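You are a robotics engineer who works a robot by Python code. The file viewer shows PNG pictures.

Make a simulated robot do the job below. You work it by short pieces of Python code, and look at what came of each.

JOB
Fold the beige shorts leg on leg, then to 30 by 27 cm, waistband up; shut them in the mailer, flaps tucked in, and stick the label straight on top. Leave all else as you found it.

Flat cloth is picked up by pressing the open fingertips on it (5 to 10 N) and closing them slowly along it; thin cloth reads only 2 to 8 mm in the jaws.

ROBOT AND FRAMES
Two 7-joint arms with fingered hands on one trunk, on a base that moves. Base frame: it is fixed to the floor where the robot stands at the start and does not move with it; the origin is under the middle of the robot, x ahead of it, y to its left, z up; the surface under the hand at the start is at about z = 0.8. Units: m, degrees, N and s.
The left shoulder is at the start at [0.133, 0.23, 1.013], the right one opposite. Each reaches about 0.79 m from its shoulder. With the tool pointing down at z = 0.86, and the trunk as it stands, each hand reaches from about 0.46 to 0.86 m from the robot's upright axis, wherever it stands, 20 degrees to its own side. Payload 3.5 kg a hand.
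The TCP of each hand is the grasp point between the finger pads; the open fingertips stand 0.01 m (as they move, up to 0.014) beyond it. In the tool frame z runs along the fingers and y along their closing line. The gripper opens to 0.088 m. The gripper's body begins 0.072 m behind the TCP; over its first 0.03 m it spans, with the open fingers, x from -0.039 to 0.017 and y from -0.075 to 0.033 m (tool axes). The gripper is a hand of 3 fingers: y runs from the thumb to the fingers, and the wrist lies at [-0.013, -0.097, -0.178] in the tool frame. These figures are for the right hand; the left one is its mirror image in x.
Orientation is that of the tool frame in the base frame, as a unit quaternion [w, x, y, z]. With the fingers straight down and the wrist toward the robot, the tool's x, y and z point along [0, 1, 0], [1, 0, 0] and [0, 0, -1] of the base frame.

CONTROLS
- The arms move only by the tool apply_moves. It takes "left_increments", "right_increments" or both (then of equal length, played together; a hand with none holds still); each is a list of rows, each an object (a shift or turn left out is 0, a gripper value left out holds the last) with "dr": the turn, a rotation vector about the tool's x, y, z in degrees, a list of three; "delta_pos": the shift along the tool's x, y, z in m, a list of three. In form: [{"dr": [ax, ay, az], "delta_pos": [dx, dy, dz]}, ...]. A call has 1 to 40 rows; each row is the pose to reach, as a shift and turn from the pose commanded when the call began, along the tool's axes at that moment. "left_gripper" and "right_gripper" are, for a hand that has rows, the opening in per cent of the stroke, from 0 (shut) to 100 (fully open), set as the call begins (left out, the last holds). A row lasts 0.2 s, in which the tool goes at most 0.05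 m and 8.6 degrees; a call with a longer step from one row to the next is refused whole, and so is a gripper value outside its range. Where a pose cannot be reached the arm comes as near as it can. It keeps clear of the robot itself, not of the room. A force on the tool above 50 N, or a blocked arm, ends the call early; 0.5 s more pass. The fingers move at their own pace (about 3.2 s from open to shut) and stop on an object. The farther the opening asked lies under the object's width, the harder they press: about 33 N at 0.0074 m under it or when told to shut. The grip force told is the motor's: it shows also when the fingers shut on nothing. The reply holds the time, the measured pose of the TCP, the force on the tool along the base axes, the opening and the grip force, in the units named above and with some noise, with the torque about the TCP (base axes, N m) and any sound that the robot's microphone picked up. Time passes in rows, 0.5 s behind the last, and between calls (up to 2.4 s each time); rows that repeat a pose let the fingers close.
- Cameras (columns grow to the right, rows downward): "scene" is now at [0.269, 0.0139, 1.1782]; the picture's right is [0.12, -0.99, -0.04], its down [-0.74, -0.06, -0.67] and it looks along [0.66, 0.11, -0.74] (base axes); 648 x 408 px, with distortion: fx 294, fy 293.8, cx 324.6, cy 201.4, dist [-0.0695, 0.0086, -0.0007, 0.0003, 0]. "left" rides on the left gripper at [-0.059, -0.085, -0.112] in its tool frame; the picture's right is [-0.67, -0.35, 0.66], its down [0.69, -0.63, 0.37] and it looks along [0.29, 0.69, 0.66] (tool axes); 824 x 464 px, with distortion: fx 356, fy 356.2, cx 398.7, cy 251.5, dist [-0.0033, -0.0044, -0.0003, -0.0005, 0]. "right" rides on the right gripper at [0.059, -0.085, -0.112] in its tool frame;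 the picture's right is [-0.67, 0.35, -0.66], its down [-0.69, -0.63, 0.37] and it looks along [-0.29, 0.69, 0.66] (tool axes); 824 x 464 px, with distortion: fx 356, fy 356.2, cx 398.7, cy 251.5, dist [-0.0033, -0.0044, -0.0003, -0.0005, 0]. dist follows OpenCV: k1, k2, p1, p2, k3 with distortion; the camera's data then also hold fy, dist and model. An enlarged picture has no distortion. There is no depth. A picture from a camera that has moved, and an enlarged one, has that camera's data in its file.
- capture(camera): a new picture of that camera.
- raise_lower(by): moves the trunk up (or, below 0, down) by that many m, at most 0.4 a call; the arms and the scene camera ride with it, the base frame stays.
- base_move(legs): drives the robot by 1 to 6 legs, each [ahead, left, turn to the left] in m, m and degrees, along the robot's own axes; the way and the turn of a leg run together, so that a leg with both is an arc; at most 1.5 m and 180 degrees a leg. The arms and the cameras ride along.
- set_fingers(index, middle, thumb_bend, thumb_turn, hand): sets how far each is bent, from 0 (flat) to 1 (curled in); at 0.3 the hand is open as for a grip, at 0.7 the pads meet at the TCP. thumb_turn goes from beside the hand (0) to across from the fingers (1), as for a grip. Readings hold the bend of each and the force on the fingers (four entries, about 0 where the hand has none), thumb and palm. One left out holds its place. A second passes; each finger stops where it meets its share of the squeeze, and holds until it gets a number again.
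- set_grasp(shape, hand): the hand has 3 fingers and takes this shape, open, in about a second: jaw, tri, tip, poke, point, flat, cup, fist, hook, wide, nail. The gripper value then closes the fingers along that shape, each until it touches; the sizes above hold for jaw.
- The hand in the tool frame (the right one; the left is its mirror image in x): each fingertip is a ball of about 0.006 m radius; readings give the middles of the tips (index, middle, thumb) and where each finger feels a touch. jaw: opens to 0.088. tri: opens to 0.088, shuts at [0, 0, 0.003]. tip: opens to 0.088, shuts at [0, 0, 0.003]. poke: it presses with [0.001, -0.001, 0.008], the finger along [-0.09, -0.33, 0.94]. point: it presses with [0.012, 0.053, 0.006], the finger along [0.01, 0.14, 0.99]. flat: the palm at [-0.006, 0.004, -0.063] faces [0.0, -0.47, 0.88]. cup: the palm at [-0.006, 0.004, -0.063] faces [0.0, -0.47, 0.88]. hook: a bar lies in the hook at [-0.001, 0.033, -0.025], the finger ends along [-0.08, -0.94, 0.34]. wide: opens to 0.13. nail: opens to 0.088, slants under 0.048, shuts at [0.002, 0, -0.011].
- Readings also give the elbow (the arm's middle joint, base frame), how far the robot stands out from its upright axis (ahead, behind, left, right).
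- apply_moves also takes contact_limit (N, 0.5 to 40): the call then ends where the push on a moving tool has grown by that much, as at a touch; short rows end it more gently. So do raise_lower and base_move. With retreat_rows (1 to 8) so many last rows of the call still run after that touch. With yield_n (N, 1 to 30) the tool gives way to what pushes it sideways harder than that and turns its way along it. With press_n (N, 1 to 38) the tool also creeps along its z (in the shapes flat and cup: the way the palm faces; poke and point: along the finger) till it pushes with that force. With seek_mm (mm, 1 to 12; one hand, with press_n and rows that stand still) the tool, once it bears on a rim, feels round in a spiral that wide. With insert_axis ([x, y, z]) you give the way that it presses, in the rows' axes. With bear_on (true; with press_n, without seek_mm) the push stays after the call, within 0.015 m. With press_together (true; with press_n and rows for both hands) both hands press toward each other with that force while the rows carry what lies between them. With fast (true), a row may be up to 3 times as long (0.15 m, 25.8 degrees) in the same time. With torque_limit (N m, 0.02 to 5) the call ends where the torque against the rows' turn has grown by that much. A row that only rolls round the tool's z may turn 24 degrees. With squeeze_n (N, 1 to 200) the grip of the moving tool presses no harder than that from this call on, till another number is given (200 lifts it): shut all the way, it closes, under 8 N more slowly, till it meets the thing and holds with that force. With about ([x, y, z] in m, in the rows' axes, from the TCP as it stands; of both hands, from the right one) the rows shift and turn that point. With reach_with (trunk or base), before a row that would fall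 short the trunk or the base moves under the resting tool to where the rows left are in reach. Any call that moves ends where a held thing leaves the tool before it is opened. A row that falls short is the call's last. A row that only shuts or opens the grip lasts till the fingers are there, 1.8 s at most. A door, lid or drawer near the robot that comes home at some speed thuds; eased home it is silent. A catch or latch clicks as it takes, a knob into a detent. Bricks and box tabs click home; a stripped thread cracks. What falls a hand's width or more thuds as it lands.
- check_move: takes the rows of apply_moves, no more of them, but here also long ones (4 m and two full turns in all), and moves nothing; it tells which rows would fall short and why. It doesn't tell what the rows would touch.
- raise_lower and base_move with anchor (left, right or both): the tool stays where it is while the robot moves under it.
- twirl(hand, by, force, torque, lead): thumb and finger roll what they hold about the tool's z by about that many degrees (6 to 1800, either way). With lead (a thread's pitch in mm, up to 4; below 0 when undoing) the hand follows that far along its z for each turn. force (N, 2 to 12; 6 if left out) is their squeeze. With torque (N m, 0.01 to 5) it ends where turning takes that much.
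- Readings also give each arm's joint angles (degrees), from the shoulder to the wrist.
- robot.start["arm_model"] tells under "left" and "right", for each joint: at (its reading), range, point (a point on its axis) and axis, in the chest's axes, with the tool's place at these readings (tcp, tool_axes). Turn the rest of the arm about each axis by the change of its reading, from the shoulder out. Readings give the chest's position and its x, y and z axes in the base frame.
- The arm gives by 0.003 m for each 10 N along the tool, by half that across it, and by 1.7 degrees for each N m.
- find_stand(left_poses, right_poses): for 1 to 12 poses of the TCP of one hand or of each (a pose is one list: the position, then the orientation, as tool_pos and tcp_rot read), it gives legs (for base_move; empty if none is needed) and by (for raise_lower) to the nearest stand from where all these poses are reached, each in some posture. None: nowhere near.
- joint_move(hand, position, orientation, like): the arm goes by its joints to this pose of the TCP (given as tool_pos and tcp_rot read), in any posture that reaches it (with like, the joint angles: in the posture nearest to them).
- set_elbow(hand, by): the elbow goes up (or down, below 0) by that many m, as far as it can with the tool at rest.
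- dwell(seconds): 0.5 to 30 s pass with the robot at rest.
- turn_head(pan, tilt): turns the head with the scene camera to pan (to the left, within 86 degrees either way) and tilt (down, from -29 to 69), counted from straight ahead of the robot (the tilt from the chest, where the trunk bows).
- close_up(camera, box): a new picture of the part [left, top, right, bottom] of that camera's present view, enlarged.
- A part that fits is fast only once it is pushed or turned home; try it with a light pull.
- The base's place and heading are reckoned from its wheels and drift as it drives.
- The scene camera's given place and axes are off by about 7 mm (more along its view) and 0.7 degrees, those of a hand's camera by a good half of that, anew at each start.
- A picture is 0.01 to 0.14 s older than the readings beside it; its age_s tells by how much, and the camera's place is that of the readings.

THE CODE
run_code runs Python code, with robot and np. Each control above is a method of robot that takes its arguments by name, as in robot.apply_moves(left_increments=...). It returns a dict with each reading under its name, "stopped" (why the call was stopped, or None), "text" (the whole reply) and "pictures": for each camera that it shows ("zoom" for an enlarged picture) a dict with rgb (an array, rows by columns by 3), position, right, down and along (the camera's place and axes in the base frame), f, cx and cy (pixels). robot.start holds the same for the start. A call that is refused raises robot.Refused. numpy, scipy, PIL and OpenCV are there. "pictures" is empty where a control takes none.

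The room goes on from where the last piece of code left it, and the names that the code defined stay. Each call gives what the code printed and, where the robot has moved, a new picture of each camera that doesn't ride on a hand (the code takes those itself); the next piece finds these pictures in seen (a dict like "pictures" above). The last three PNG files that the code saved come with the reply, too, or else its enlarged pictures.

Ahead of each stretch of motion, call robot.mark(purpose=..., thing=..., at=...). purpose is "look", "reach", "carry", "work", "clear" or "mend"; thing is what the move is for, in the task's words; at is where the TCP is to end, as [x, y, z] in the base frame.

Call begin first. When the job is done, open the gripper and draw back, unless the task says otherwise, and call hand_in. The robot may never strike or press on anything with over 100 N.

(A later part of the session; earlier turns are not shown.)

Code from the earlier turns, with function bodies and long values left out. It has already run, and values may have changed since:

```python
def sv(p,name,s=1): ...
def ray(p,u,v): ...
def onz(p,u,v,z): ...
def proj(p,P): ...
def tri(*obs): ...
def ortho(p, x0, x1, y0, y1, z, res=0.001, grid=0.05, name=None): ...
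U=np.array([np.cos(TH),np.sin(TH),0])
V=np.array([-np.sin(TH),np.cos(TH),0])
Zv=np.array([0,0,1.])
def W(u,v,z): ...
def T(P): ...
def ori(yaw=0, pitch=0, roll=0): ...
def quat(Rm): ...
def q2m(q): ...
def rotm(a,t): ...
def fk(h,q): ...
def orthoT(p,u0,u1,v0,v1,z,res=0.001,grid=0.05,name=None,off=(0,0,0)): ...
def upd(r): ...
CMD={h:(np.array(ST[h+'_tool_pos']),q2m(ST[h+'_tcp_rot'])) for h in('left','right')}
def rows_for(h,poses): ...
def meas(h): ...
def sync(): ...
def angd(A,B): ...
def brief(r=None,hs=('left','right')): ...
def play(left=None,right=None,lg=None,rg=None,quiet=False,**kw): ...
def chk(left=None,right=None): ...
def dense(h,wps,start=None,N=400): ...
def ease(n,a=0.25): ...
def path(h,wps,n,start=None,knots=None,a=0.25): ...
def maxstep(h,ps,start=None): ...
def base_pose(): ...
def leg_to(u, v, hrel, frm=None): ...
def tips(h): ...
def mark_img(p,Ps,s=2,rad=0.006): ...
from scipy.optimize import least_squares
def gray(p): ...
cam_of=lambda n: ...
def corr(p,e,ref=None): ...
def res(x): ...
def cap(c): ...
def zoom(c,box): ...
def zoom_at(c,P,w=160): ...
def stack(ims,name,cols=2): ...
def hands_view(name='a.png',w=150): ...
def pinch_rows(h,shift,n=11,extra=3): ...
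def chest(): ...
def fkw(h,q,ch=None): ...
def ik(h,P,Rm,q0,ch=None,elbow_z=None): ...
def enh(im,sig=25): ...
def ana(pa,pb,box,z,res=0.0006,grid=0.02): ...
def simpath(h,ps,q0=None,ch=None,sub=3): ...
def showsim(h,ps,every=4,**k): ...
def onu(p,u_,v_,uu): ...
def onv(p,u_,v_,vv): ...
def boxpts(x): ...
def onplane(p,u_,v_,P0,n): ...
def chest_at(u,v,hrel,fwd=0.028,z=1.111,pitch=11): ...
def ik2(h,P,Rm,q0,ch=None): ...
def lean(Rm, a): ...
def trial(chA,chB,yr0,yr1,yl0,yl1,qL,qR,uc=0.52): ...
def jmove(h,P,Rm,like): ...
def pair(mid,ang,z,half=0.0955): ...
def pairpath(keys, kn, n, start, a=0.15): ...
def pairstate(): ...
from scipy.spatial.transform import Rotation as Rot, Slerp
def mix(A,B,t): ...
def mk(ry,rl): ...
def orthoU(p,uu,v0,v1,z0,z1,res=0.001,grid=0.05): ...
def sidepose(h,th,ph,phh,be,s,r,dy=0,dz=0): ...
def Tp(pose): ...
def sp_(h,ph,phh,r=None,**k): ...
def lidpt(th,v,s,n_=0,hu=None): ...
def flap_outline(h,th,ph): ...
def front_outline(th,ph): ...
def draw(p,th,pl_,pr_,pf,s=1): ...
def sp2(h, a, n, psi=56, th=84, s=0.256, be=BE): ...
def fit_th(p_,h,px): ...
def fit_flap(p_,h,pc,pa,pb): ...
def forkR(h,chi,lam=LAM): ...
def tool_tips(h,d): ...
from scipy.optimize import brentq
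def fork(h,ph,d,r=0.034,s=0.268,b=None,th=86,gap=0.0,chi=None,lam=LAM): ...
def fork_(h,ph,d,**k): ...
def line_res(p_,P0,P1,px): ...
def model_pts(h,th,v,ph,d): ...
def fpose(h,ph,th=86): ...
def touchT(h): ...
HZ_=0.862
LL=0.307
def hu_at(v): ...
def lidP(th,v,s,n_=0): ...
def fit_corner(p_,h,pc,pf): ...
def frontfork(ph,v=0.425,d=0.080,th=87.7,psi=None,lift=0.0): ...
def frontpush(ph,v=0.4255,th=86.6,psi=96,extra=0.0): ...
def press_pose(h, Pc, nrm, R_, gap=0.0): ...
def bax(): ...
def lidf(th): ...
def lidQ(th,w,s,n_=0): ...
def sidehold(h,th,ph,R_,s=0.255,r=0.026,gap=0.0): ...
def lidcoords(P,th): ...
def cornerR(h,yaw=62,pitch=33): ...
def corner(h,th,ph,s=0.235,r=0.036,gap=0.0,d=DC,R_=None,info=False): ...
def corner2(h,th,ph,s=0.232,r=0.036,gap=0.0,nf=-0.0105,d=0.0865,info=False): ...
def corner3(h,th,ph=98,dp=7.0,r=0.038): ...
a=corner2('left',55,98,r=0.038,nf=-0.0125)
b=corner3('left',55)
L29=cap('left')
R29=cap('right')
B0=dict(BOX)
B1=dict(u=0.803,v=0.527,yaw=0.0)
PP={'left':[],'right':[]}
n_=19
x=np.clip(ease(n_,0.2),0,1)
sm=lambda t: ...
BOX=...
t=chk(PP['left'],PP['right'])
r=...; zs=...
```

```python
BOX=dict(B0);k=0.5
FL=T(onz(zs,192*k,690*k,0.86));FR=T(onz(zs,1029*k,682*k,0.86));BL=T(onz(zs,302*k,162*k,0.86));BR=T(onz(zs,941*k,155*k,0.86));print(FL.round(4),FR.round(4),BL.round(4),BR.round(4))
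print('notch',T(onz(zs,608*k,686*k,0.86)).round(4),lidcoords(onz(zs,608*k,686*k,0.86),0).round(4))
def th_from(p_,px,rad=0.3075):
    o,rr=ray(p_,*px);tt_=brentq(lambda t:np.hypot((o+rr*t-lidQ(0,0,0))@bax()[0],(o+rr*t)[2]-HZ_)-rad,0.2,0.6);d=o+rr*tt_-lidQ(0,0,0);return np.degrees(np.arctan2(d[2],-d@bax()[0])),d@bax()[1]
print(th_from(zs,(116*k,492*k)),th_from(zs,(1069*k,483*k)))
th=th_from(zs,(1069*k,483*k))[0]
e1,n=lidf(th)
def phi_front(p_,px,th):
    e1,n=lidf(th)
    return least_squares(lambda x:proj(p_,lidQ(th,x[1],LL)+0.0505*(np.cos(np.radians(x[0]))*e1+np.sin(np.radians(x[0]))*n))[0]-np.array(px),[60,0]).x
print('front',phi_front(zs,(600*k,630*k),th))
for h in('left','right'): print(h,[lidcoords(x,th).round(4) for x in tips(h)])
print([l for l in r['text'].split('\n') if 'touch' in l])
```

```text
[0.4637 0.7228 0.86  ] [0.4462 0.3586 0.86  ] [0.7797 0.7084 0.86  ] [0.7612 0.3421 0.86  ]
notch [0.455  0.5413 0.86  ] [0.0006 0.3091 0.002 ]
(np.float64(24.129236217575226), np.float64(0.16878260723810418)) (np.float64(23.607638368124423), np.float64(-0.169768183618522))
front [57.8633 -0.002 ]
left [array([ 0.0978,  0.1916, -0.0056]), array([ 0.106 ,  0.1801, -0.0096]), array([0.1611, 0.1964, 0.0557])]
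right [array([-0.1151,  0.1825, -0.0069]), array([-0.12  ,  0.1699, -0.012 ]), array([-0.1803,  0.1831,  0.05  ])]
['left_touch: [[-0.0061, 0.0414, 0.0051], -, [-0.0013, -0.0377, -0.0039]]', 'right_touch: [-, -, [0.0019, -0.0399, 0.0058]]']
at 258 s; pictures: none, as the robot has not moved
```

```python
def front_thumb(th,ph,R_,w=0.035,r=0.032,gap=0.0,d=0.0855,info=False):
    e1,n=lidf(th);p=np.radians(ph);f=np.cos(p)*e1+np.sin(p)*n;mo=np.sin(p)*e1-np.cos(p)*n
    tt=tool_tips('right',d);tt[2,2]=0.003
    P=lidQ(th,w,LL)+r*f+(0.0075+gap)*mo-R_@tt[2]
    if info: print(th,ph,'T',T(P).round(3),[lidcoords(P+R_@t_,th).round(3) for t_ in tt],(R_.T@-mo).round(2))
    return P,R_
def top_finger(h,th,w,s,R_,d=0.0855,gap=0.0):
    e1,n=lidf(th);tt=tool_tips(h,d)[:2]@R_.T;k_=np.argmax(tt@n)
    return lidQ(th,w,s)-(0.0075+gap)*n-tt[0]+n*(tt[0]@n-tt[k_]@n),R_
sync();pL,RL_=CMD['left'];pR,RR_=CMD['right']
print('left R',T(RL_[:,1]),T(RL_[:,2]))
RF=ori(54,30)
for th,ph in((15,58),(15,80),(15,106),(7,106)): front_thumb(th,ph,RF,info=True)
Lp=path('left',[top_finger('left',23,0.122,0.19,RL_),top_finger('left',20.5,0.137,0.19,RL_),top_finger('left',15,0.138,0.19,RL_)],12,knots=[0,0.3,0.6,1],a=0.25)
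pre=front_thumb(15,58,RF,gap=0.012)
Rp=path('right',[(pR-V*0.028+Zv*0.012,RR_),(W(0.555,0.365,0.995),RR_),(W(0.49,0.50,1.0),mix(RR_,RF,0.4)),(pre[0]+Zv*0.035+U*0.004-V*0.006,mix(RR_,RF,0.9)),pre],24,knots=[0,0.14,0.36,0.62,0.85,1],a=0.15)
Lp=Lp+[Lp[-1]]*(len(Rp)-len(Lp))
print(maxstep('left',Lp),maxstep('right',Rp));t=chk(Lp,Rp)
showsim('right',Rp,3)
for i in range(1,24,2):
    th=np.interp(i,[0,4,7,11],[23.8,23,20.5,15]);P,R_=Rp[i];print(i,[lidcoords(P+R_@t_,th).round(3) for t_ in tool_tips('right',0.0855)[[0,2]]])
print('left thumb',[lidcoords(Lp[i][0]+RL_@tool_tips('left',0.0855)[2],0).round(3) for i in (3,6,9,11)])
```

```text
left R [ 0.3482 -0.7048  0.6181] [ 0.2733 -0.5544 -0.7861]
15 58 T [0.461 0.605 0.949] [array([ 0.099,  0.306, -0.028]), array([ 0.092,  0.295, -0.031]), array([0.035, 0.33 , 0.023])] [-0.57 -0.04  0.82]
15 80 T [0.47  0.605 0.94 ] [array([ 0.099,  0.296, -0.021]), array([ 0.092,  0.284, -0.024]), array([0.035, 0.32 , 0.03 ])] [-0.75  0.22  0.62]
15 106 T [0.483 0.604 0.933] [array([ 0.099,  0.281, -0.019]), array([ 0.092,  0.27 , -0.021]), array([0.035, 0.305, 0.033])] [-0.83  0.49  0.26]
7 106 T [0.479 0.604 0.891] [array([ 0.099,  0.274, -0.015]), array([ 0.092,  0.262, -0.016]), array([0.035, 0.305, 0.033])] [-0.82  0.55  0.14]
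(np.float64(0.0074), np.float64(0.0)) (np.float64(0.0341), np.float64(1.27))
every row is in reach
r 2 [ 26.  48. -25. 108. 117. -48. -42.] elbow [0.256 0.069 0.97 ] wrist [0.512 0.193 1.003] err 0.000
r 5 [ 27.  51. -24. 112. 118. -48. -37.] elbow [0.256 0.055 0.986] wrist [0.507 0.187 1.033] err 0.000
r 8 [ 28.  57. -22. 121. 115. -45. -28.] elbow [0.252 0.036 1.013] wrist [0.484 0.193 1.076] err 0.000
r 11 [ 32.  56. -31. 133.  85. -41.   2.] elbow [0.269 0.044 1.01 ] wrist [0.444 0.259 1.085] err 0.000
r 14 [ 36.  38. -39. 140.  59. -61.  31.] elbow [0.309 0.116 0.954] wrist [0.405 0.349 1.092] err 0.000
r 17 [ 38.  20. -49. 139.  45. -80.  46.] elbow [0.335 0.204 0.922] wrist [0.376 0.429 1.096] err 0.000
r 20 [ 37.  15. -54. 137.  39. -84.  49.] elbow [0.328 0.23  0.91 ] wrist [0.364 0.455 1.085] err 0.000
r 23 [ 34.  16. -56. 135.  34. -79.  47.] elbow [0.314 0.224 0.903] wrist [0.362 0.458 1.063] err 0.000
1 [array([-0.127,  0.183, -0.009]), array([-0.191,  0.183,  0.047])]
3 [array([-0.143,  0.186, -0.018]), array([-0.208,  0.186,  0.038])]
5 [array([-0.143,  0.199, -0.043]), array([-0.207,  0.201,  0.014])]
7 [array([-0.14 ,  0.225, -0.076]), array([-0.204,  0.228, -0.02 ])]
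9 [array([-0.127,  0.241, -0.09 ]), array([-0.192,  0.248, -0.034])]
11 [array([-0.078,  0.262, -0.096]), array([-0.142,  0.274, -0.041])]
13 [array([-0.018,  0.287, -0.089]), array([-0.083,  0.302, -0.036])]
15 [array([ 0.031,  0.305, -0.083]), array([-0.034,  0.322, -0.031])]
17 [array([ 0.077,  0.318, -0.075]), array([ 0.012,  0.339, -0.024])]
19 [array([ 0.095,  0.323, -0.067]), array([ 0.03 ,  0.346, -0.017])]
21 [array([ 0.099,  0.319, -0.047]), array([0.034, 0.344, 0.004])]
23 [array([ 0.099,  0.316, -0.035]), array([0.034, 0.341, 0.015])]
left thumb [array([ 0.183,  0.2  , -0.029]), array([ 0.199,  0.204, -0.021]), array([ 0.2  ,  0.208, -0.009]), array([ 0.2  ,  0.21 , -0.004])]
at 258 s; pictures: scene
```

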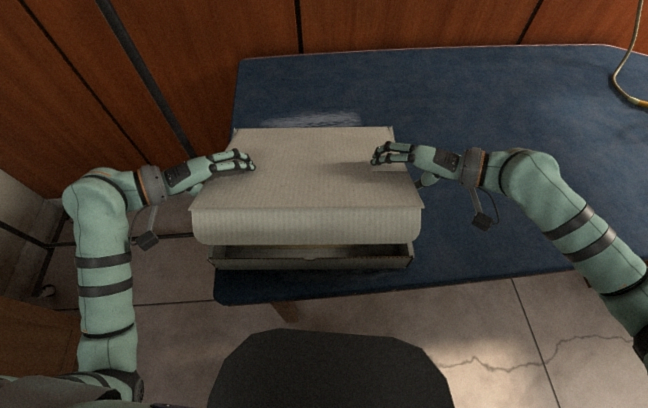

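```python
def RFp(ph): return ori(54,float(np.interp(ph,[58,106],[21,29])))
pre=front_thumb(15,58,RFp(58),gap=0.011,info=True)
Rp=path('right',[(pR-V*0.028+Zv*0.012,RR_),(W(0.555,0.365,0.995),RR_),(W(0.49,0.50,0.995),mix(RR_,pre[1],0.4)),(pre[0]+Zv*0.03+U*0.002-V*0.008,mix(RR_,pre[1],0.9)),pre],24,knots=[0,0.14,0.36,0.62,0.85,1],a=0.15)
t=chk(Lp,Rp)
if 'every' in t:
    robot.mark(purpose='reach',thing="mailer's front flap",at=[float(x) for x in Rp[-1][0]])
    r=play(Lp,Rp)
    L31=cap('left');R31=cap('right');S31=cap('scene');stack([L31,R31],'a.png',1)
    zs=zoom('scene',[170,90,470,290]);sv(zs,'b.png',2)
    for h in('left','right'): print(h,[lidcoords(x,15).round(4) for x in tips(h)])
```

```text
15 58 T [0.456 0.608 0.951] [array([ 0.104,  0.309, -0.023]), array([ 0.097,  0.298, -0.026]), array([0.035, 0.34 , 0.017])] [-0.57  0.09  0.82]
every row is in reach
left T [0.5784 0.7069 0.892 ] F [-0.2  0.4  2.7] open 0.0734 grip 0.0 ff [1.9, 0.1, 0.0, 0.0, 0.1, 0.1] q [1.2, 16.9, 20.3, 117.4, 112.1, -90.7, -30.8]
right T [0.4568 0.6084 0.9524] F [1.3 1.3 1.2] open 0.0754 grip 0.1 ff [0.0, 0.1, 0.0, 0.0, 0.0, 0.0] q [44.4, 15.8, -58.0, 133.3, 45.4, -90.5, 58.2]
t 264.2 base [0.0055, 0.5548, 6.9] chest [0.013, 0.5534, 1.1629] [-0.24, 0.215]
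left [array([ 0.1383,  0.1889, -0.0045]), array([ 0.1446,  0.1753, -0.0088]), array([0.1993, 0.2014, 0.0526])]
right [array([ 0.1046,  0.3086, -0.0242]), array([ 0.0974,  0.2963, -0.0266]), array([0.0342, 0.3391, 0.0176])]
at 264 s; pictures: scene, a.png, b.png
```

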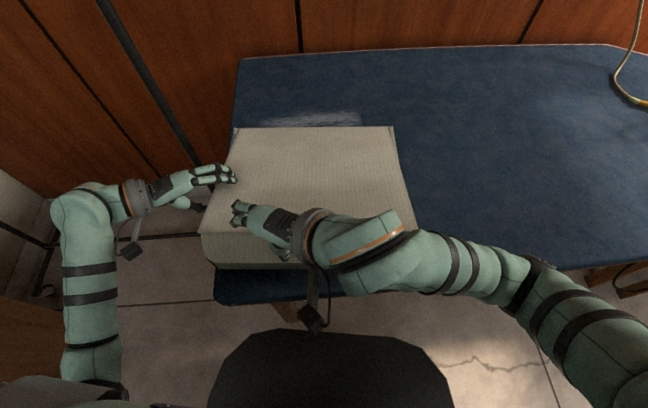

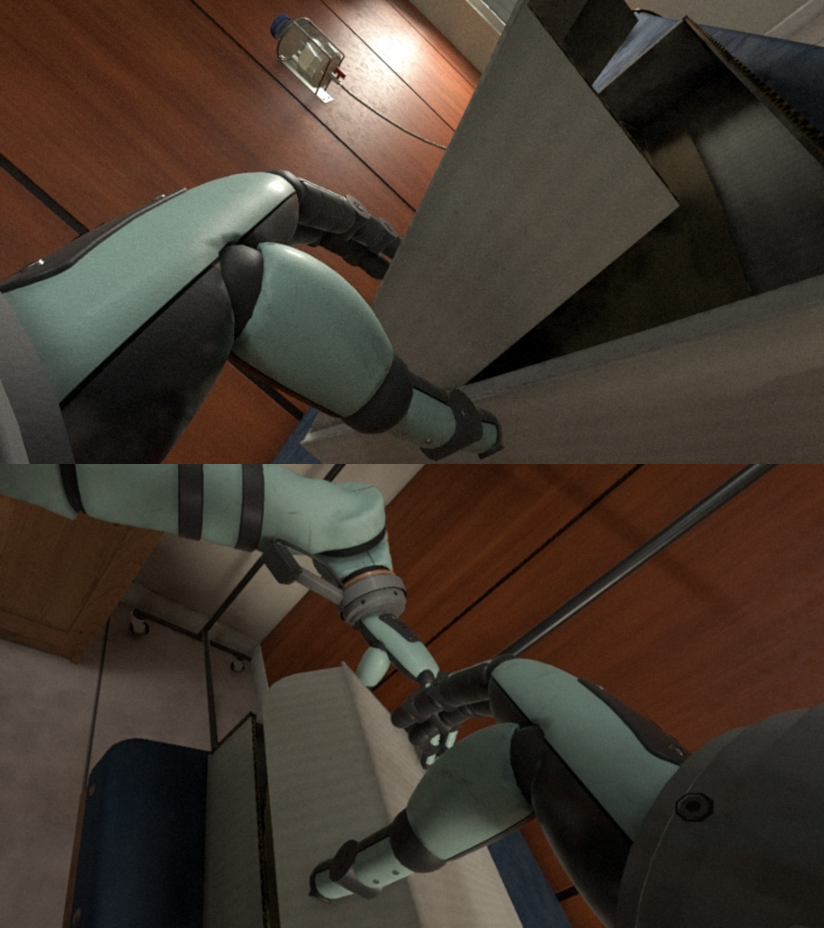

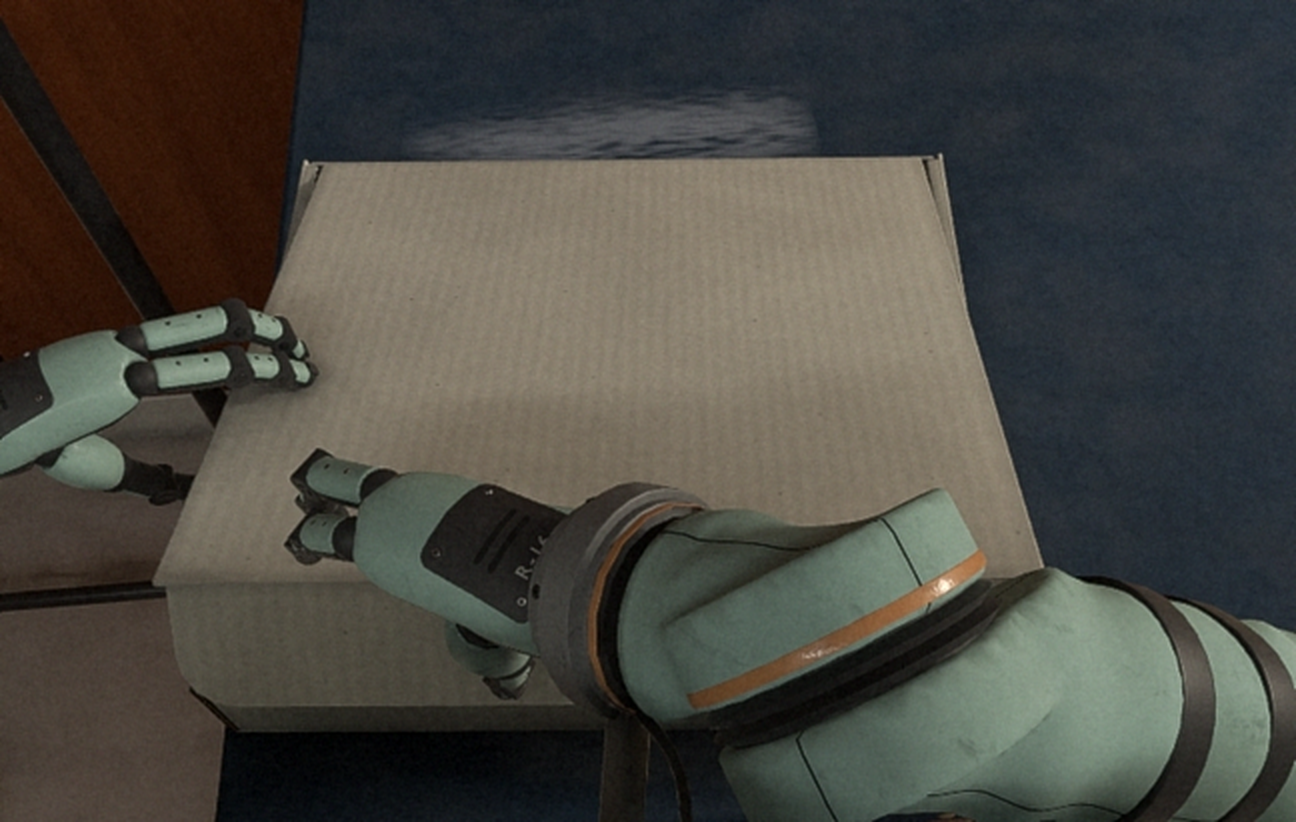

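```python
th0=th_from(zs,(153*k,584*k));print(th0,phi_front(zs,(380*k,707*k),th0[0]))
th0=float(th0[0])
seq=[(58,0.008),(58,0.003),(61,0),(68,0),(77,0),(86,0),(95,0),(102,0),(106,0),(107,0)]
Rp=[front_thumb(th0,ph,RFp(ph),gap=g,r=0.033) for ph,g in seq]
print(maxstep('right',Rp));t=chk(None,Rp)
if 'every' in t and 13<th0<16:
    robot.mark(purpose='work',thing="mailer's front flap",at=[float(x) for x in Rp[-1][0]])
    r=play(None,Rp)
    L32=cap('left');R32=cap('right');S32=cap('scene');stack([L32,R32],'a.png',1)
    zs=zoom('scene',[170,90,470,290]);sv(zs,'b.png',2)
    for h in('left','right'): print(h,[lidcoords(x,th0).round(4) for x in tips(h)])
    print([l for l in r['text'].split('\n') if 'touch' in l or 'fingertips' in l])
```

```text
(np.float64(15.555513282591887), np.float64(0.16910240252272457)) [54.9566  0.0858]
(np.float64(0.005), np.float64(1.5))
every row is in reach
left T [0.5782 0.7073 0.8919] F [0.2 1.  1.8] open 0.0739 grip 0.1 ff [0.9, 0.0, 0.1, 0.1, 0.0, 0.0] q [1.3, 16.9, 20.3, 117.3, 112.0, -90.7, -30.8]
right T [0.4837 0.604  0.936 ] F [-4.   4.1  2.3] open 0.0734 grip 0.0 ff [0.1, 0.0, 0.1, 0.0, 4.4, 0.0] q [39.9, 20.6, -58.2, 129.9, 33.8, -71.2, 49.4]
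t 266.6 base [0.0055, 0.5549, 6.9] chest [0.012, 0.5535, 1.163] [-0.24, 0.215]
left [array([ 0.1367,  0.1879, -0.0026]), array([ 0.1449,  0.1756, -0.0069]), array([0.1996, 0.2011, 0.0547])]
right [array([ 0.0994,  0.2804, -0.0175]), array([ 0.0921,  0.2682, -0.0202]), array([0.0347, 0.3067, 0.033 ])]
['left_fingertips: [[-0.0056, 0.043, 0.0046], [0.0097, 0.0428, 0.0033], [-0.0001, -0.0429, 0.0028]]', 'left_touch: [[-0.0064, 0.0391, 0.0069], -, -]', 'right_fingertips: [[0.0051, 0.0427, 0.0028], [-0.0093, 0.0432, 0.0038], [0.0008, -0.0434, 0.0031]]', 'right_touch: [-, -, [-0.0026, -0.0453, 0.0073]]']
at 267 s; pictures: scene, a.png, b.png
```

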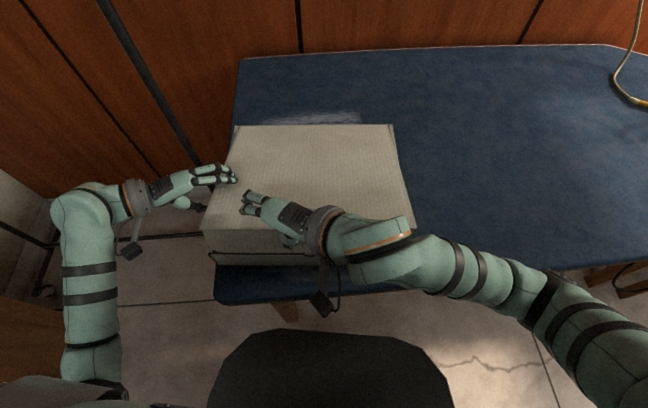

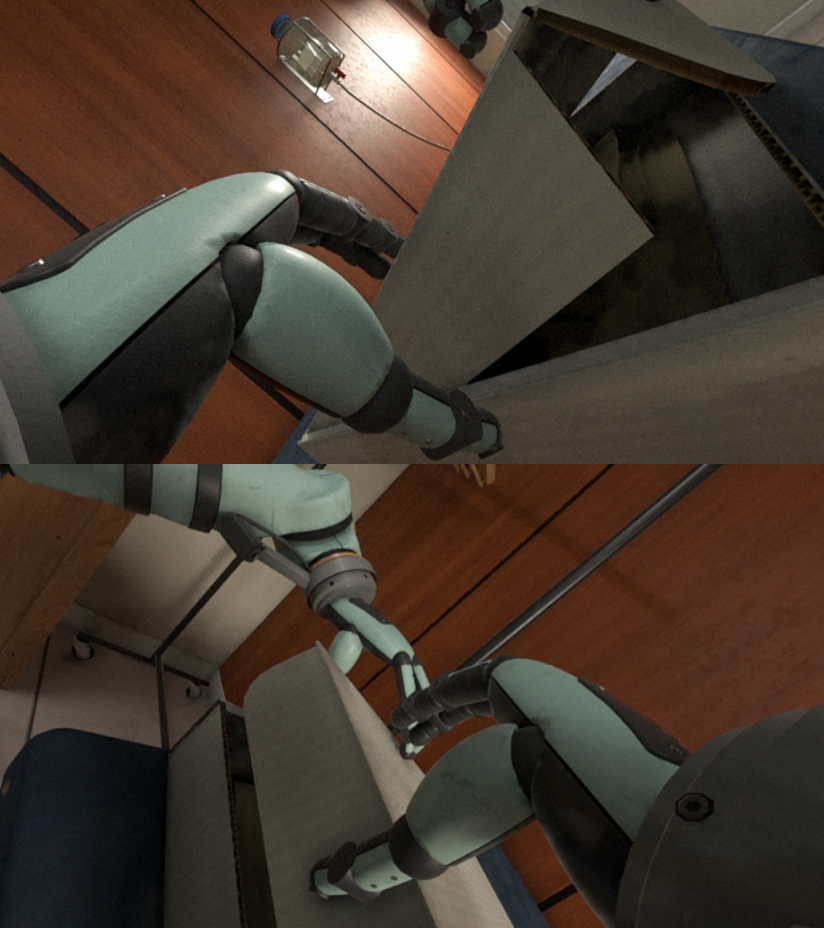

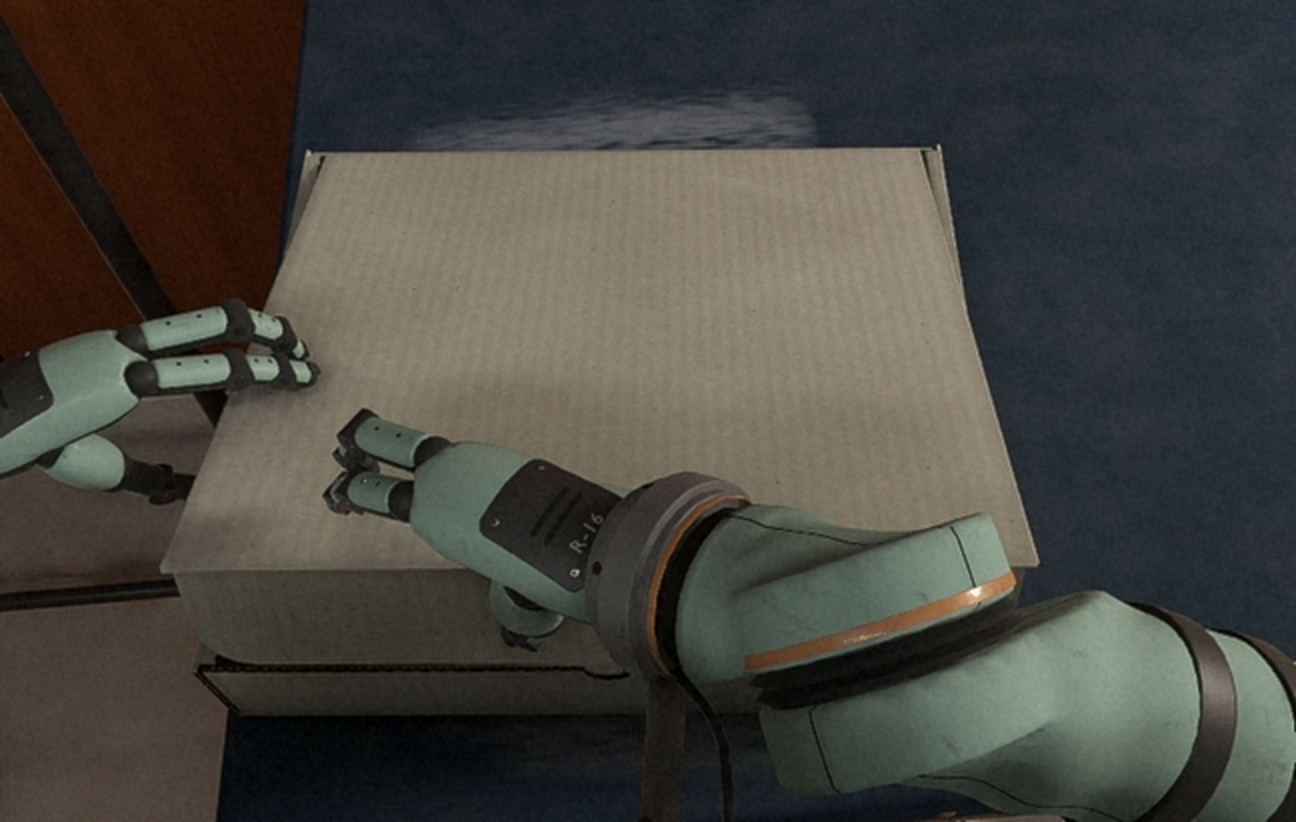

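```python
def box_from_back(p_,pl_,pr_):
    BL=onz(p_,*pl_,0.86);BR=onz(p_,*pr_,0.86);d=T(BR)-T(BL);yaw=np.degrees(np.arctan2(d[0],-d[1]));m=(T(BL)+T(BR))/2
    return m,yaw
m_old,y_old=box_from_back(zs,(302*k,162*k),(941*k,155*k));print(m_old,y_old)
OFFU=B0['u']-m_old[0];OFFV=B0['v']-m_old[1];OFFY=B0['yaw']-y_old
def set_box(p_,pl_,pr_):
    m,y=box_from_back(p_,pl_,pr_);BOX.update(u=m[0]+OFFU,v=m[1]+OFFV,yaw=y+OFFY);print(BOX)
set_box(zs,(306*k,152*k),(940*k,147*k))
print('FL',lidcoords(onz(zs,196*k,672*k,0.86),0).round(4))
th1=th_from(zs,(160*k,571*k));print(th1,th_from(zs,(1039*k,567*k)));th1=th1[0]
print('phi',phi_front(zs,(380*k,666*k),th1))
zA=zoom('right',[190,160,390,420]);zB=zoom('left',[620,20,824,200]);stack([zA,zB],'a.png',1)
for h in('left','right'): print(h,[lidcoords(x,th1).round(4) for x in tips(h)])
```

```text
[0.7696 0.5259 0.86  ] -2.8455924927352627
{'u': np.float64(0.7708321071080624), 'v': np.float64(0.5267384085053806), 'yaw': np.float64(-2.6473276733811675)}
FL [0.182 0.308 0.002]
(np.float64(14.76907799404222), np.float64(0.16933037102469828)) (np.float64(14.084097668482002), np.float64(-0.16957615860818215))
phi [78.016   0.0918]
left [array([ 0.1366,  0.1953, -0.0032]), array([ 0.1449,  0.183 , -0.0073]), array([0.1994, 0.2095, 0.054 ])]
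right [array([ 0.0989,  0.2874, -0.0194]), array([ 0.0917,  0.2752, -0.0219]), array([0.034 , 0.3141, 0.0306])]
at 267 s; pictures: a.png
```

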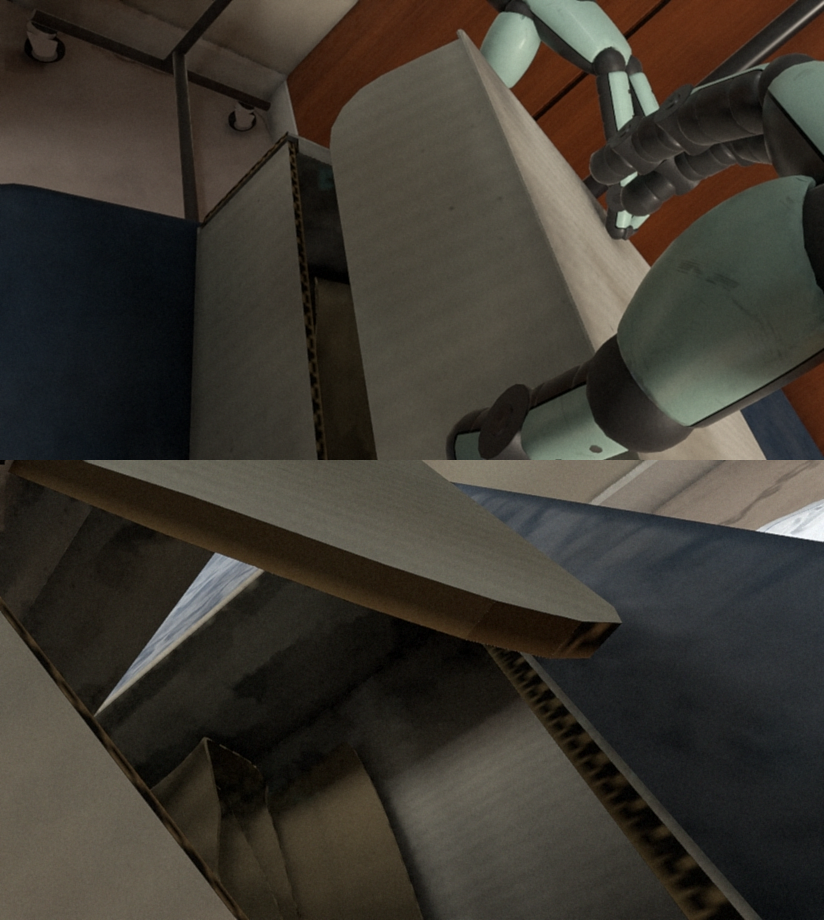

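```python
def edge2d(*obs):
    Ub,Vb=bax();A=np.zeros((2,2));b=np.zeros(2);O=lidQ(0,0,0)
    for p_,x,y in obs:
        o,rr=ray(p_,x,y);o2=np.array([-(o-O)@Ub,o[2]]);d=np.array([-rr@Ub,rr[2]]);d/=np.linalg.norm(d);M=np.eye(2)-np.outer(d,d);A+=M;b+=M@o2
    return np.linalg.solve(A,b)
print('flap edge (outer)',edge2d((zA,358,340),(zs,380*k,666*k),(zB,560,574-460)).round(4),edge2d((zA,358,340),(zB,560,574-460)).round(4))
print('wall top inner',edge2d((zA,310,300),(zB,600,800-460)).round(4),'outer',edge2d((zA,301,300),(zB,640,780-460)).round(4))
print('crease',edge2d((zA,548,240),(zs,380*k,571*k)).round(4))
```

```text
flap edge (outer) [0.317  0.8896] [0.3168 0.8897]
wall top inner [0.3078 0.8628] outer [0.3113 0.8635]
crease [0.2969 0.9371]
at 267 s; pictures: none, as the robot has not moved
```

```python
sync();th1=14.3
seq=[(84,0.033),(74,0.034),(68,0.038),(69,0.0405),(78,0.041),(89,0.041),(99,0.041),(106,0.041),(110,0.041),(111,0.041)]
def RFp(ph): return ori(52,float(np.interp(ph,[68,106],[24,27])))
Rp=[front_thumb(th1,ph,RFp(ph),r=r_,w=0.03) for ph,r_ in seq]
Lp=path('left',[top_finger('left',13.4,0.137,0.196,RL_)],len(Rp))
print(maxstep('right',Rp),maxstep('left',Lp),T(Lp[-1][0]-CMD['left'][0]).round(4));t=chk(Lp,Rp)
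if 'every' in t:
    robot.mark(purpose='work',thing="mailer's front flap",at=[float(x) for x in Rp[-1][0]])
    r=play(Lp,Rp)
    zA=zoom('right',[190,160,390,420]);zB=zoom('left',[560,0,824,200]);stack([zA,zB],'a.png',1)
    zs=zoom('scene',[170,90,470,290]);sv(zs,'b.png',2)
    print([l for l in r['text'].split('\n') if 'touch' in l or 'fingertips' in l])
```

```text
(np.float64(0.0076), np.float64(3.77)) (np.float64(0.0003), np.float64(0.01)) [-0.0007 -0.0015 -0.002 ]
every row is in reach
left T [0.5782 0.7052 0.89  ] F [-0.7  1.4  1.9] open 0.0734 grip 0.1 ff [0.6, 0.1, 0.0, 0.0, 0.0, 0.0] q [1.2, 16.5, 20.0, 117.2, 111.7, -90.6, -31.1]
right T [0.4954 0.6001 0.9186] F [-3.2  2.1  1.4] open 0.0734 grip 0.0 ff [0.0, 0.1, 0.0, 0.1, 3.7, 0.1] q [39.4, 20.8, -58.6, 127.1, 32.5, -69.9, 48.8]
t 269.6 base [0.0055, 0.5549, 6.9] chest [0.0122, 0.5535, 1.1629] [-0.24, 0.215]
['left_fingertips: [[-0.0047, 0.043, 0.0029], [0.0097, 0.0428, 0.0033], [-0.0001, -0.0429, 0.0028]]', 'left_touch: [[-0.0062, 0.0386, 0.0066], -, -]', 'right_fingertips: [[0.0051, 0.0427, 0.0028], [-0.0093, 0.0432, 0.0038], [0.0002, -0.0434, 0.0028]]', 'right_touch: [-, -, [-0.0044, -0.0443, 0.0067]]']
at 270 s; pictures: scene, a.png, b.png
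```

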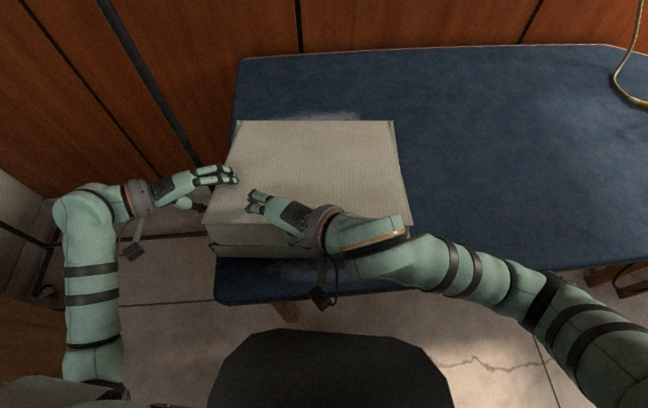

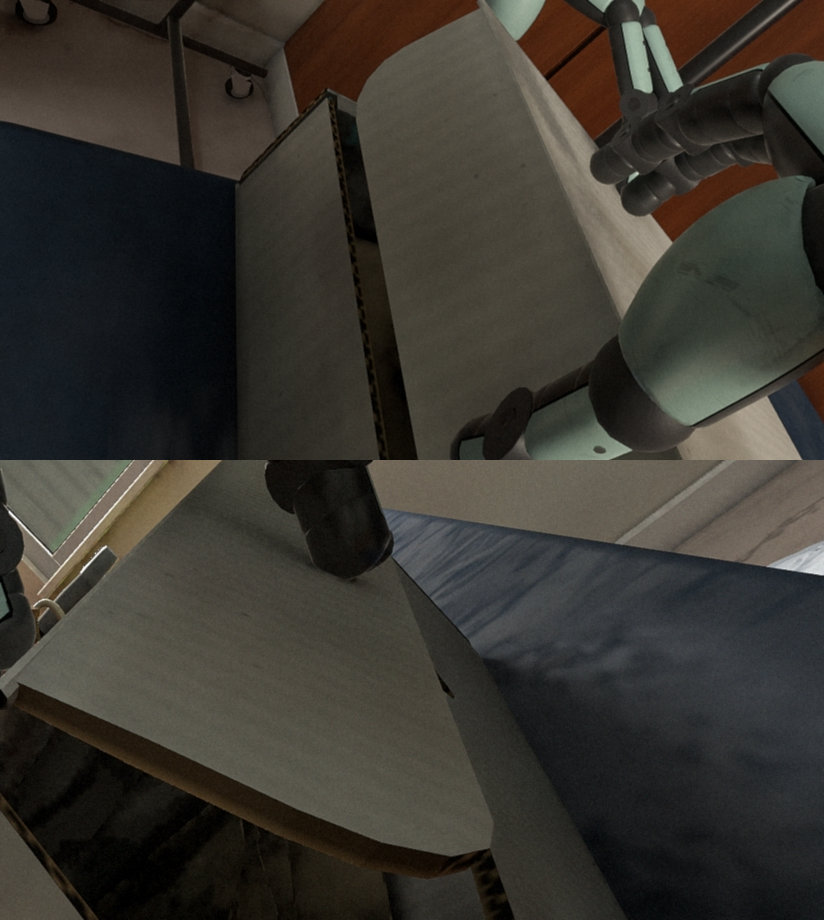

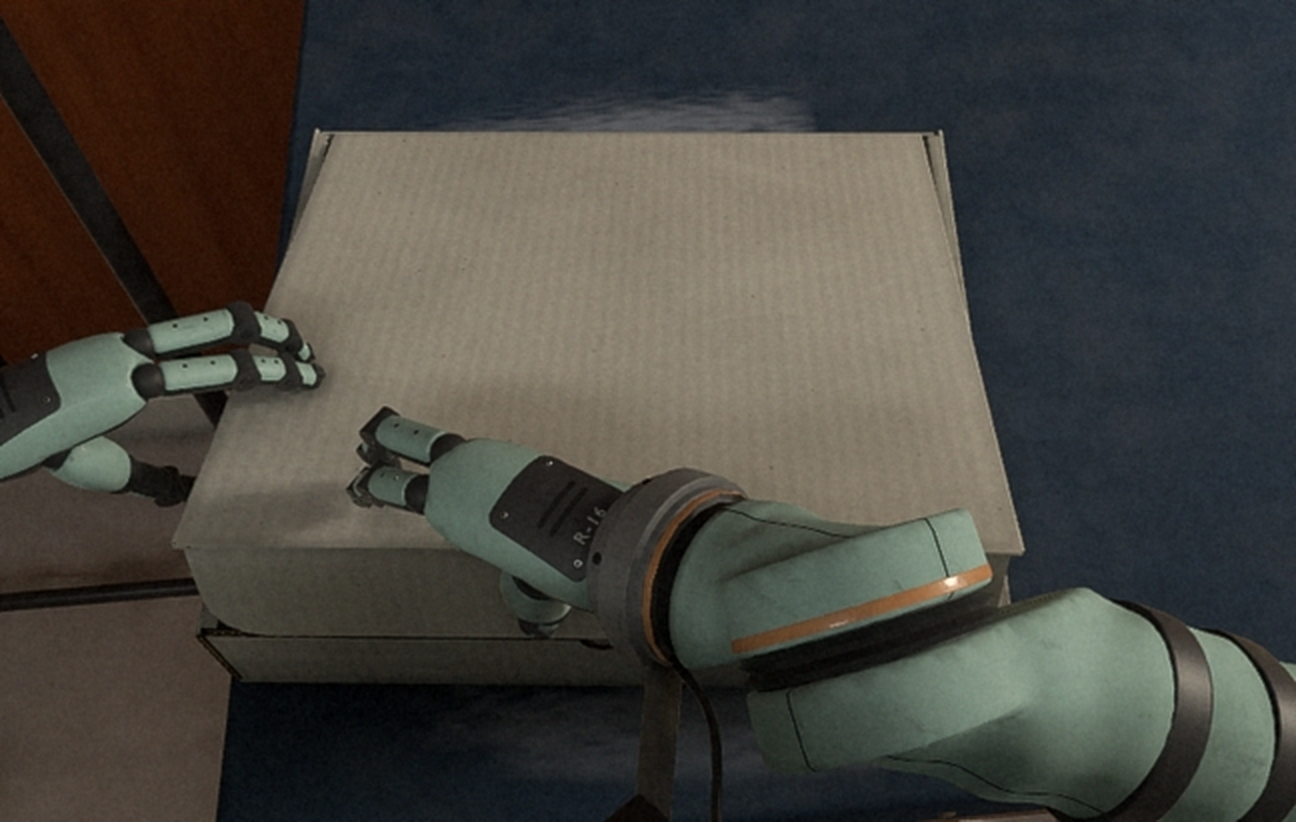

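```python
set_box(zs,(316*k,130*k),(942*k,131*k))
print(th_from(zs,(172*k,547*k)),th_from(zs,(1024*k,552*k)),'FL',lidcoords(onz(zs,198*k,636*k,0.86),0).round(4))
print('flap edge (outer)',edge2d((zA,392,300),(zB,455,720-460)).round(4))
print('wall top outer',edge2d((zA,357,300),(zB,520,900-460)).round(4),edge2d((zA,357,300),(zs,400*k,640*k)).round(4),'inner',edge2d((zA,366,300),(zB,487,900-460)).round(4))
print('crease',edge2d((zA,590,240),(zB,100,580-460)).round(4))
for h in('left','right'): print(h,[lidcoords(x,0).round(4) for x in tips(h)])
```

```text
{'u': np.float64(0.7857925891797675), 'v': np.float64(0.5230304548796534), 'yaw': np.float64(-3.4185884029451685)}
(np.float64(12.94757745434445), np.float64(0.17031441092735147)) (np.float64(12.40823098791183), np.float64(-0.16876037166770097)) FL [0.1833 0.3087 0.002 ]
flap edge (outer) [0.318  0.8823]
wall top outer [0.3127 0.8643] [0.3118 0.8633] inner [0.3095 0.8642]
crease [0.3018 0.9304]
left [array([ 0.1361,  0.2045, -0.0522]), array([ 0.1432,  0.192 , -0.0518]), array([0.1973, 0.234 , 0.0006])]
right [array([ 0.0949,  0.2765, -0.0736]), array([ 0.0875,  0.2641, -0.073 ]), array([ 0.029 ,  0.3157, -0.0343])]
at 270 s; pictures: none, as the robot has not moved
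```

```python
sync();RLh=ori(-66,25)
tgt=top_finger('left',12.7,0.126,0.016,RLh,gap=-0.0065)
Lp=path('left',[top_finger('left',12.7,0.138,0.18,mix(CMD['left'][1],RLh,0.2),gap=0.012),top_finger('left',12.7,0.13,0.05,RLh,gap=0.016),top_finger('left',12.7,0.126,0.018,RLh,gap=0.006),tgt],13,knots=[0,0.17,0.62,0.82,1],a=0.22)
print(maxstep('left',Lp));t=chk(Lp,None);showsim('left',Lp,6)
print([lidcoords(tgt[0]+RLh@t_,0).round(4) for t_ in tool_tips('left',0.0855)])
if 'every' in t:
    robot.mark(purpose='mend',thing="mailer (hold it down)",at=[float(x) for x in Lp[-1][0]])
    r=play(Lp,None)
    zA=zoom('right',[190,160,390,420]);L33=cap('left');stack([zA,L33],'a.png',1)
    zs=zoom('scene',[170,90,470,290]);sv(zs,'b.png',2)
    print([l for l in r['text'].split('\n') if 'touch' in l or 'fingertips' in l])
```

```text
(np.float64(0.0303), np.float64(2.21))
every row is in reach
l 5 [ 24.  24.  14.  93. 104. -93. -29.] elbow [0.364 0.861 0.906] wrist [0.636 0.86  0.998] err 0.000
l 11 [ 38.  22.  13.  68.  98. -91. -41.] elbow [0.427 0.832 0.938] wrist [0.712 0.842 0.972] err 0.000
l 12 [ 38.  22.  13.  68.  98. -91. -41.] elbow [0.426 0.831 0.938] wrist [0.712 0.842 0.971] err 0.000
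[array([ 0.126 ,  0.0154, -0.0045]), array([ 0.1321,  0.0028, -0.0036]), array([0.1975, 0.0468, 0.0307])]
left T [0.7668 0.6879 0.8529] F [-2.   2.1  6.9] open 0.0734 grip 0.0 ff [3.8, 0.6, 0.0, 0.0, 0.0, 0.0] q [36.6, 22.1, 12.7, 70.2, 98.2, -90.4, -39.9]
right T [0.4953 0.6002 0.9186] F [-1.3  1.2  0.4] open 0.0719 grip 0.1 ff [0.1, 0.0, 0.1, 0.0, 1.9, 0.0] q [39.3, 20.8, -58.7, 127.1, 32.3, -69.8, 48.7]
t 272.5 base [0.0055, 0.5549, 6.9] chest [0.0127, 0.5536, 1.1638] [-0.24, 0.215]
['left_fingertips: [[-0.005, 0.0442, 0.0033], [0.0097, 0.0428, 0.0033], [-0.0001, -0.0429, 0.0028]]', 'left_touch: [[-0.0061, 0.042, 0.0064], [0.0054, 0.0428, 0.0095], -]', 'right_fingertips: [[0.0051, 0.0427, 0.0028], [-0.0093, 0.0432, 0.0038], [0.0004, -0.0429, 0.0018]]', 'right_touch: [-, -, [-0.0049, -0.044, 0.0058]]']
at 272 s; pictures: scene, a.png, b.png
```

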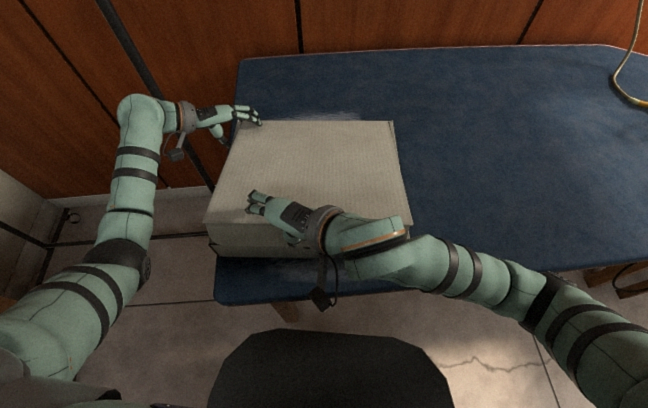

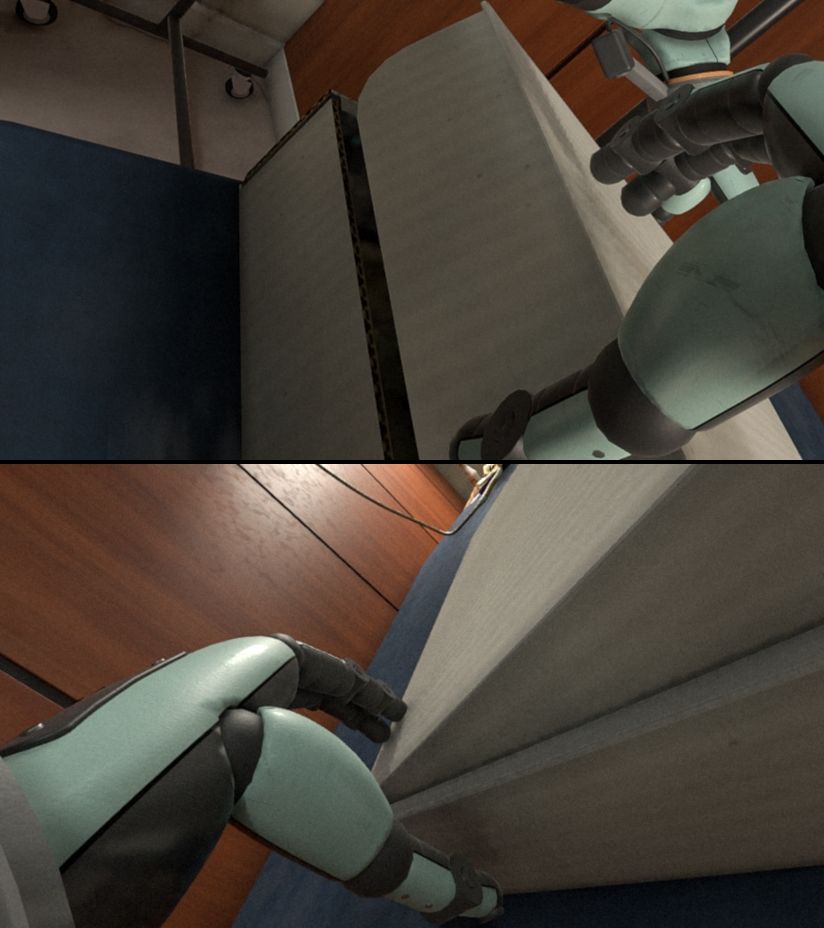

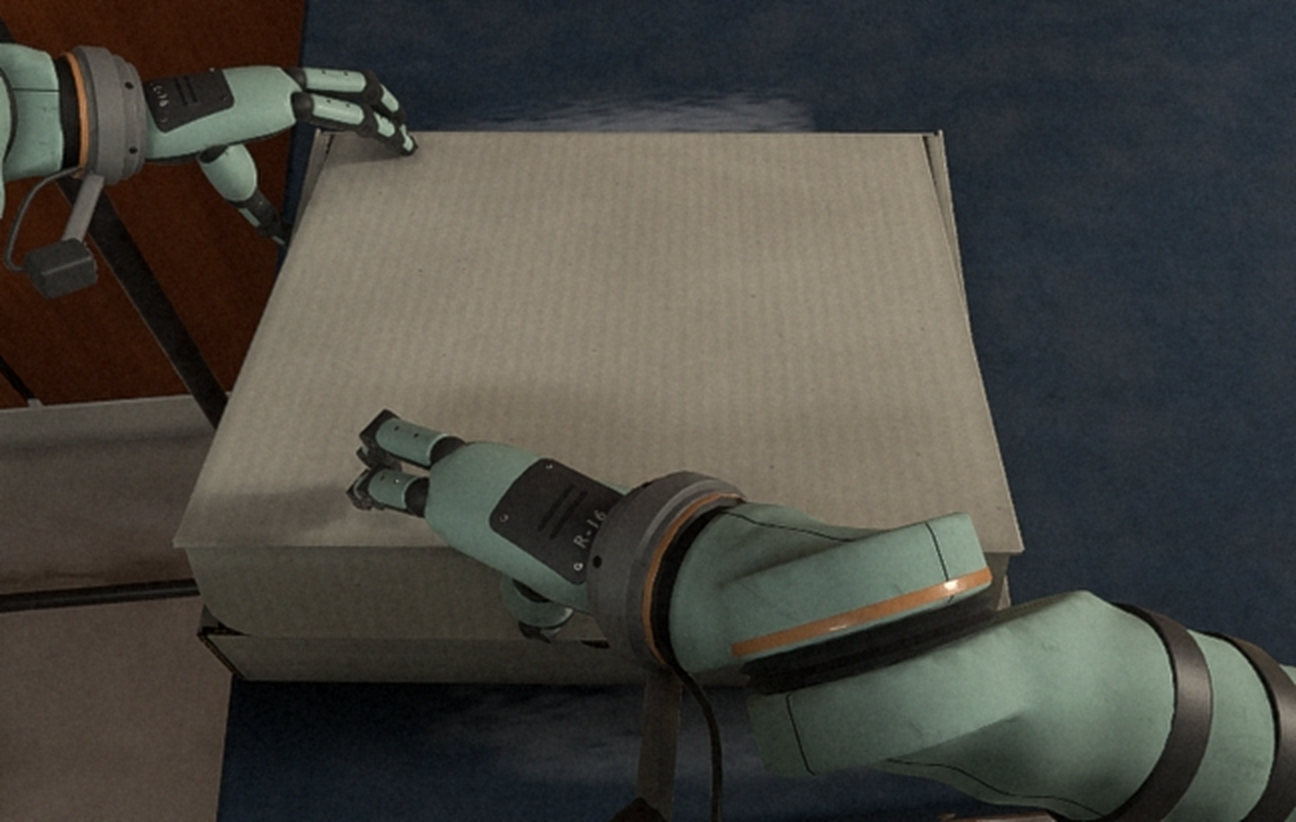

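```python
Ub,Vb=bax();pL,RL_=CMD['left'];pR,RR_=CMD['right']
Lp=[(pL-Zv*d,RL_) for d in (0.0015,0.003,0.0035,0.0035,0.0035,0.0035)]
Rp=[(pR+Ub*d+Zv*d*0.1,RR_) for d in (0.0,0.002,0.006,0.010,0.0125,0.0135)]
robot.mark(purpose='work',thing="mailer's front flap",at=[float(x) for x in Rp[-1][0]])
r=play(Lp,Rp)
zA=zoom('right',[190,160,390,420]);sv(zA,'a.png',1.5)
zs=zoom('scene',[170,90,470,290]);sv(zs,'b.png',2)
print([l for l in r['text'].split('\n') if 'touch' in l or 'fingertips' in l])
for h in('left','right'): print(h,[lidcoords(x,0).round(4) for x in tips(h)])
```

```text
left T [0.7672 0.6877 0.8525] F [-0.5  1.5 12.9] open 0.0739 grip 0.1 ff [7.9, 2.5, 0.0, 0.1, 0.0, 0.1] q [36.8, 22.0, 13.1, 69.4, 98.5, -90.1, -40.8]
right T [0.5078 0.5986 0.9191] F [-5.6  3.  -1.7] open 0.0751 grip 0.0 ff [0.0, 0.1, 0.0, 0.0, 5.7, 0.1] q [40.8, 21.2, -57.7, 125.0, 33.8, -68.0, 47.8]
t 274.1 base [0.0055, 0.5548, 6.9] chest [0.0114, 0.5528, 1.1637] [-0.24, 0.215]
['left_fingertips: [[-0.005, 0.0442, 0.0033], [0.0097, 0.0428, 0.0033], [-0.0001, -0.0429, 0.0028]]', 'left_touch: [[-0.0062, 0.0417, 0.0063], [0.0055, 0.0438, 0.0108], -]', 'right_fingertips: [[0.0051, 0.0427, 0.0028], [-0.0093, 0.0432, 0.0038], [0.0007, -0.0451, 0.0023]]', 'right_touch: [-, -, [-0.0028, -0.0443, 0.0042]]']
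left [array([ 0.1244,  0.0136, -0.0069]), array([ 0.1324,  0.0012, -0.0063]), array([0.1963, 0.0458, 0.0308])]
right [array([ 0.094 ,  0.2639, -0.0741]), array([ 0.0866,  0.2515, -0.0735]), array([ 0.0271,  0.3047, -0.0344])]
at 275 s; pictures: scene, a.png, b.png
```

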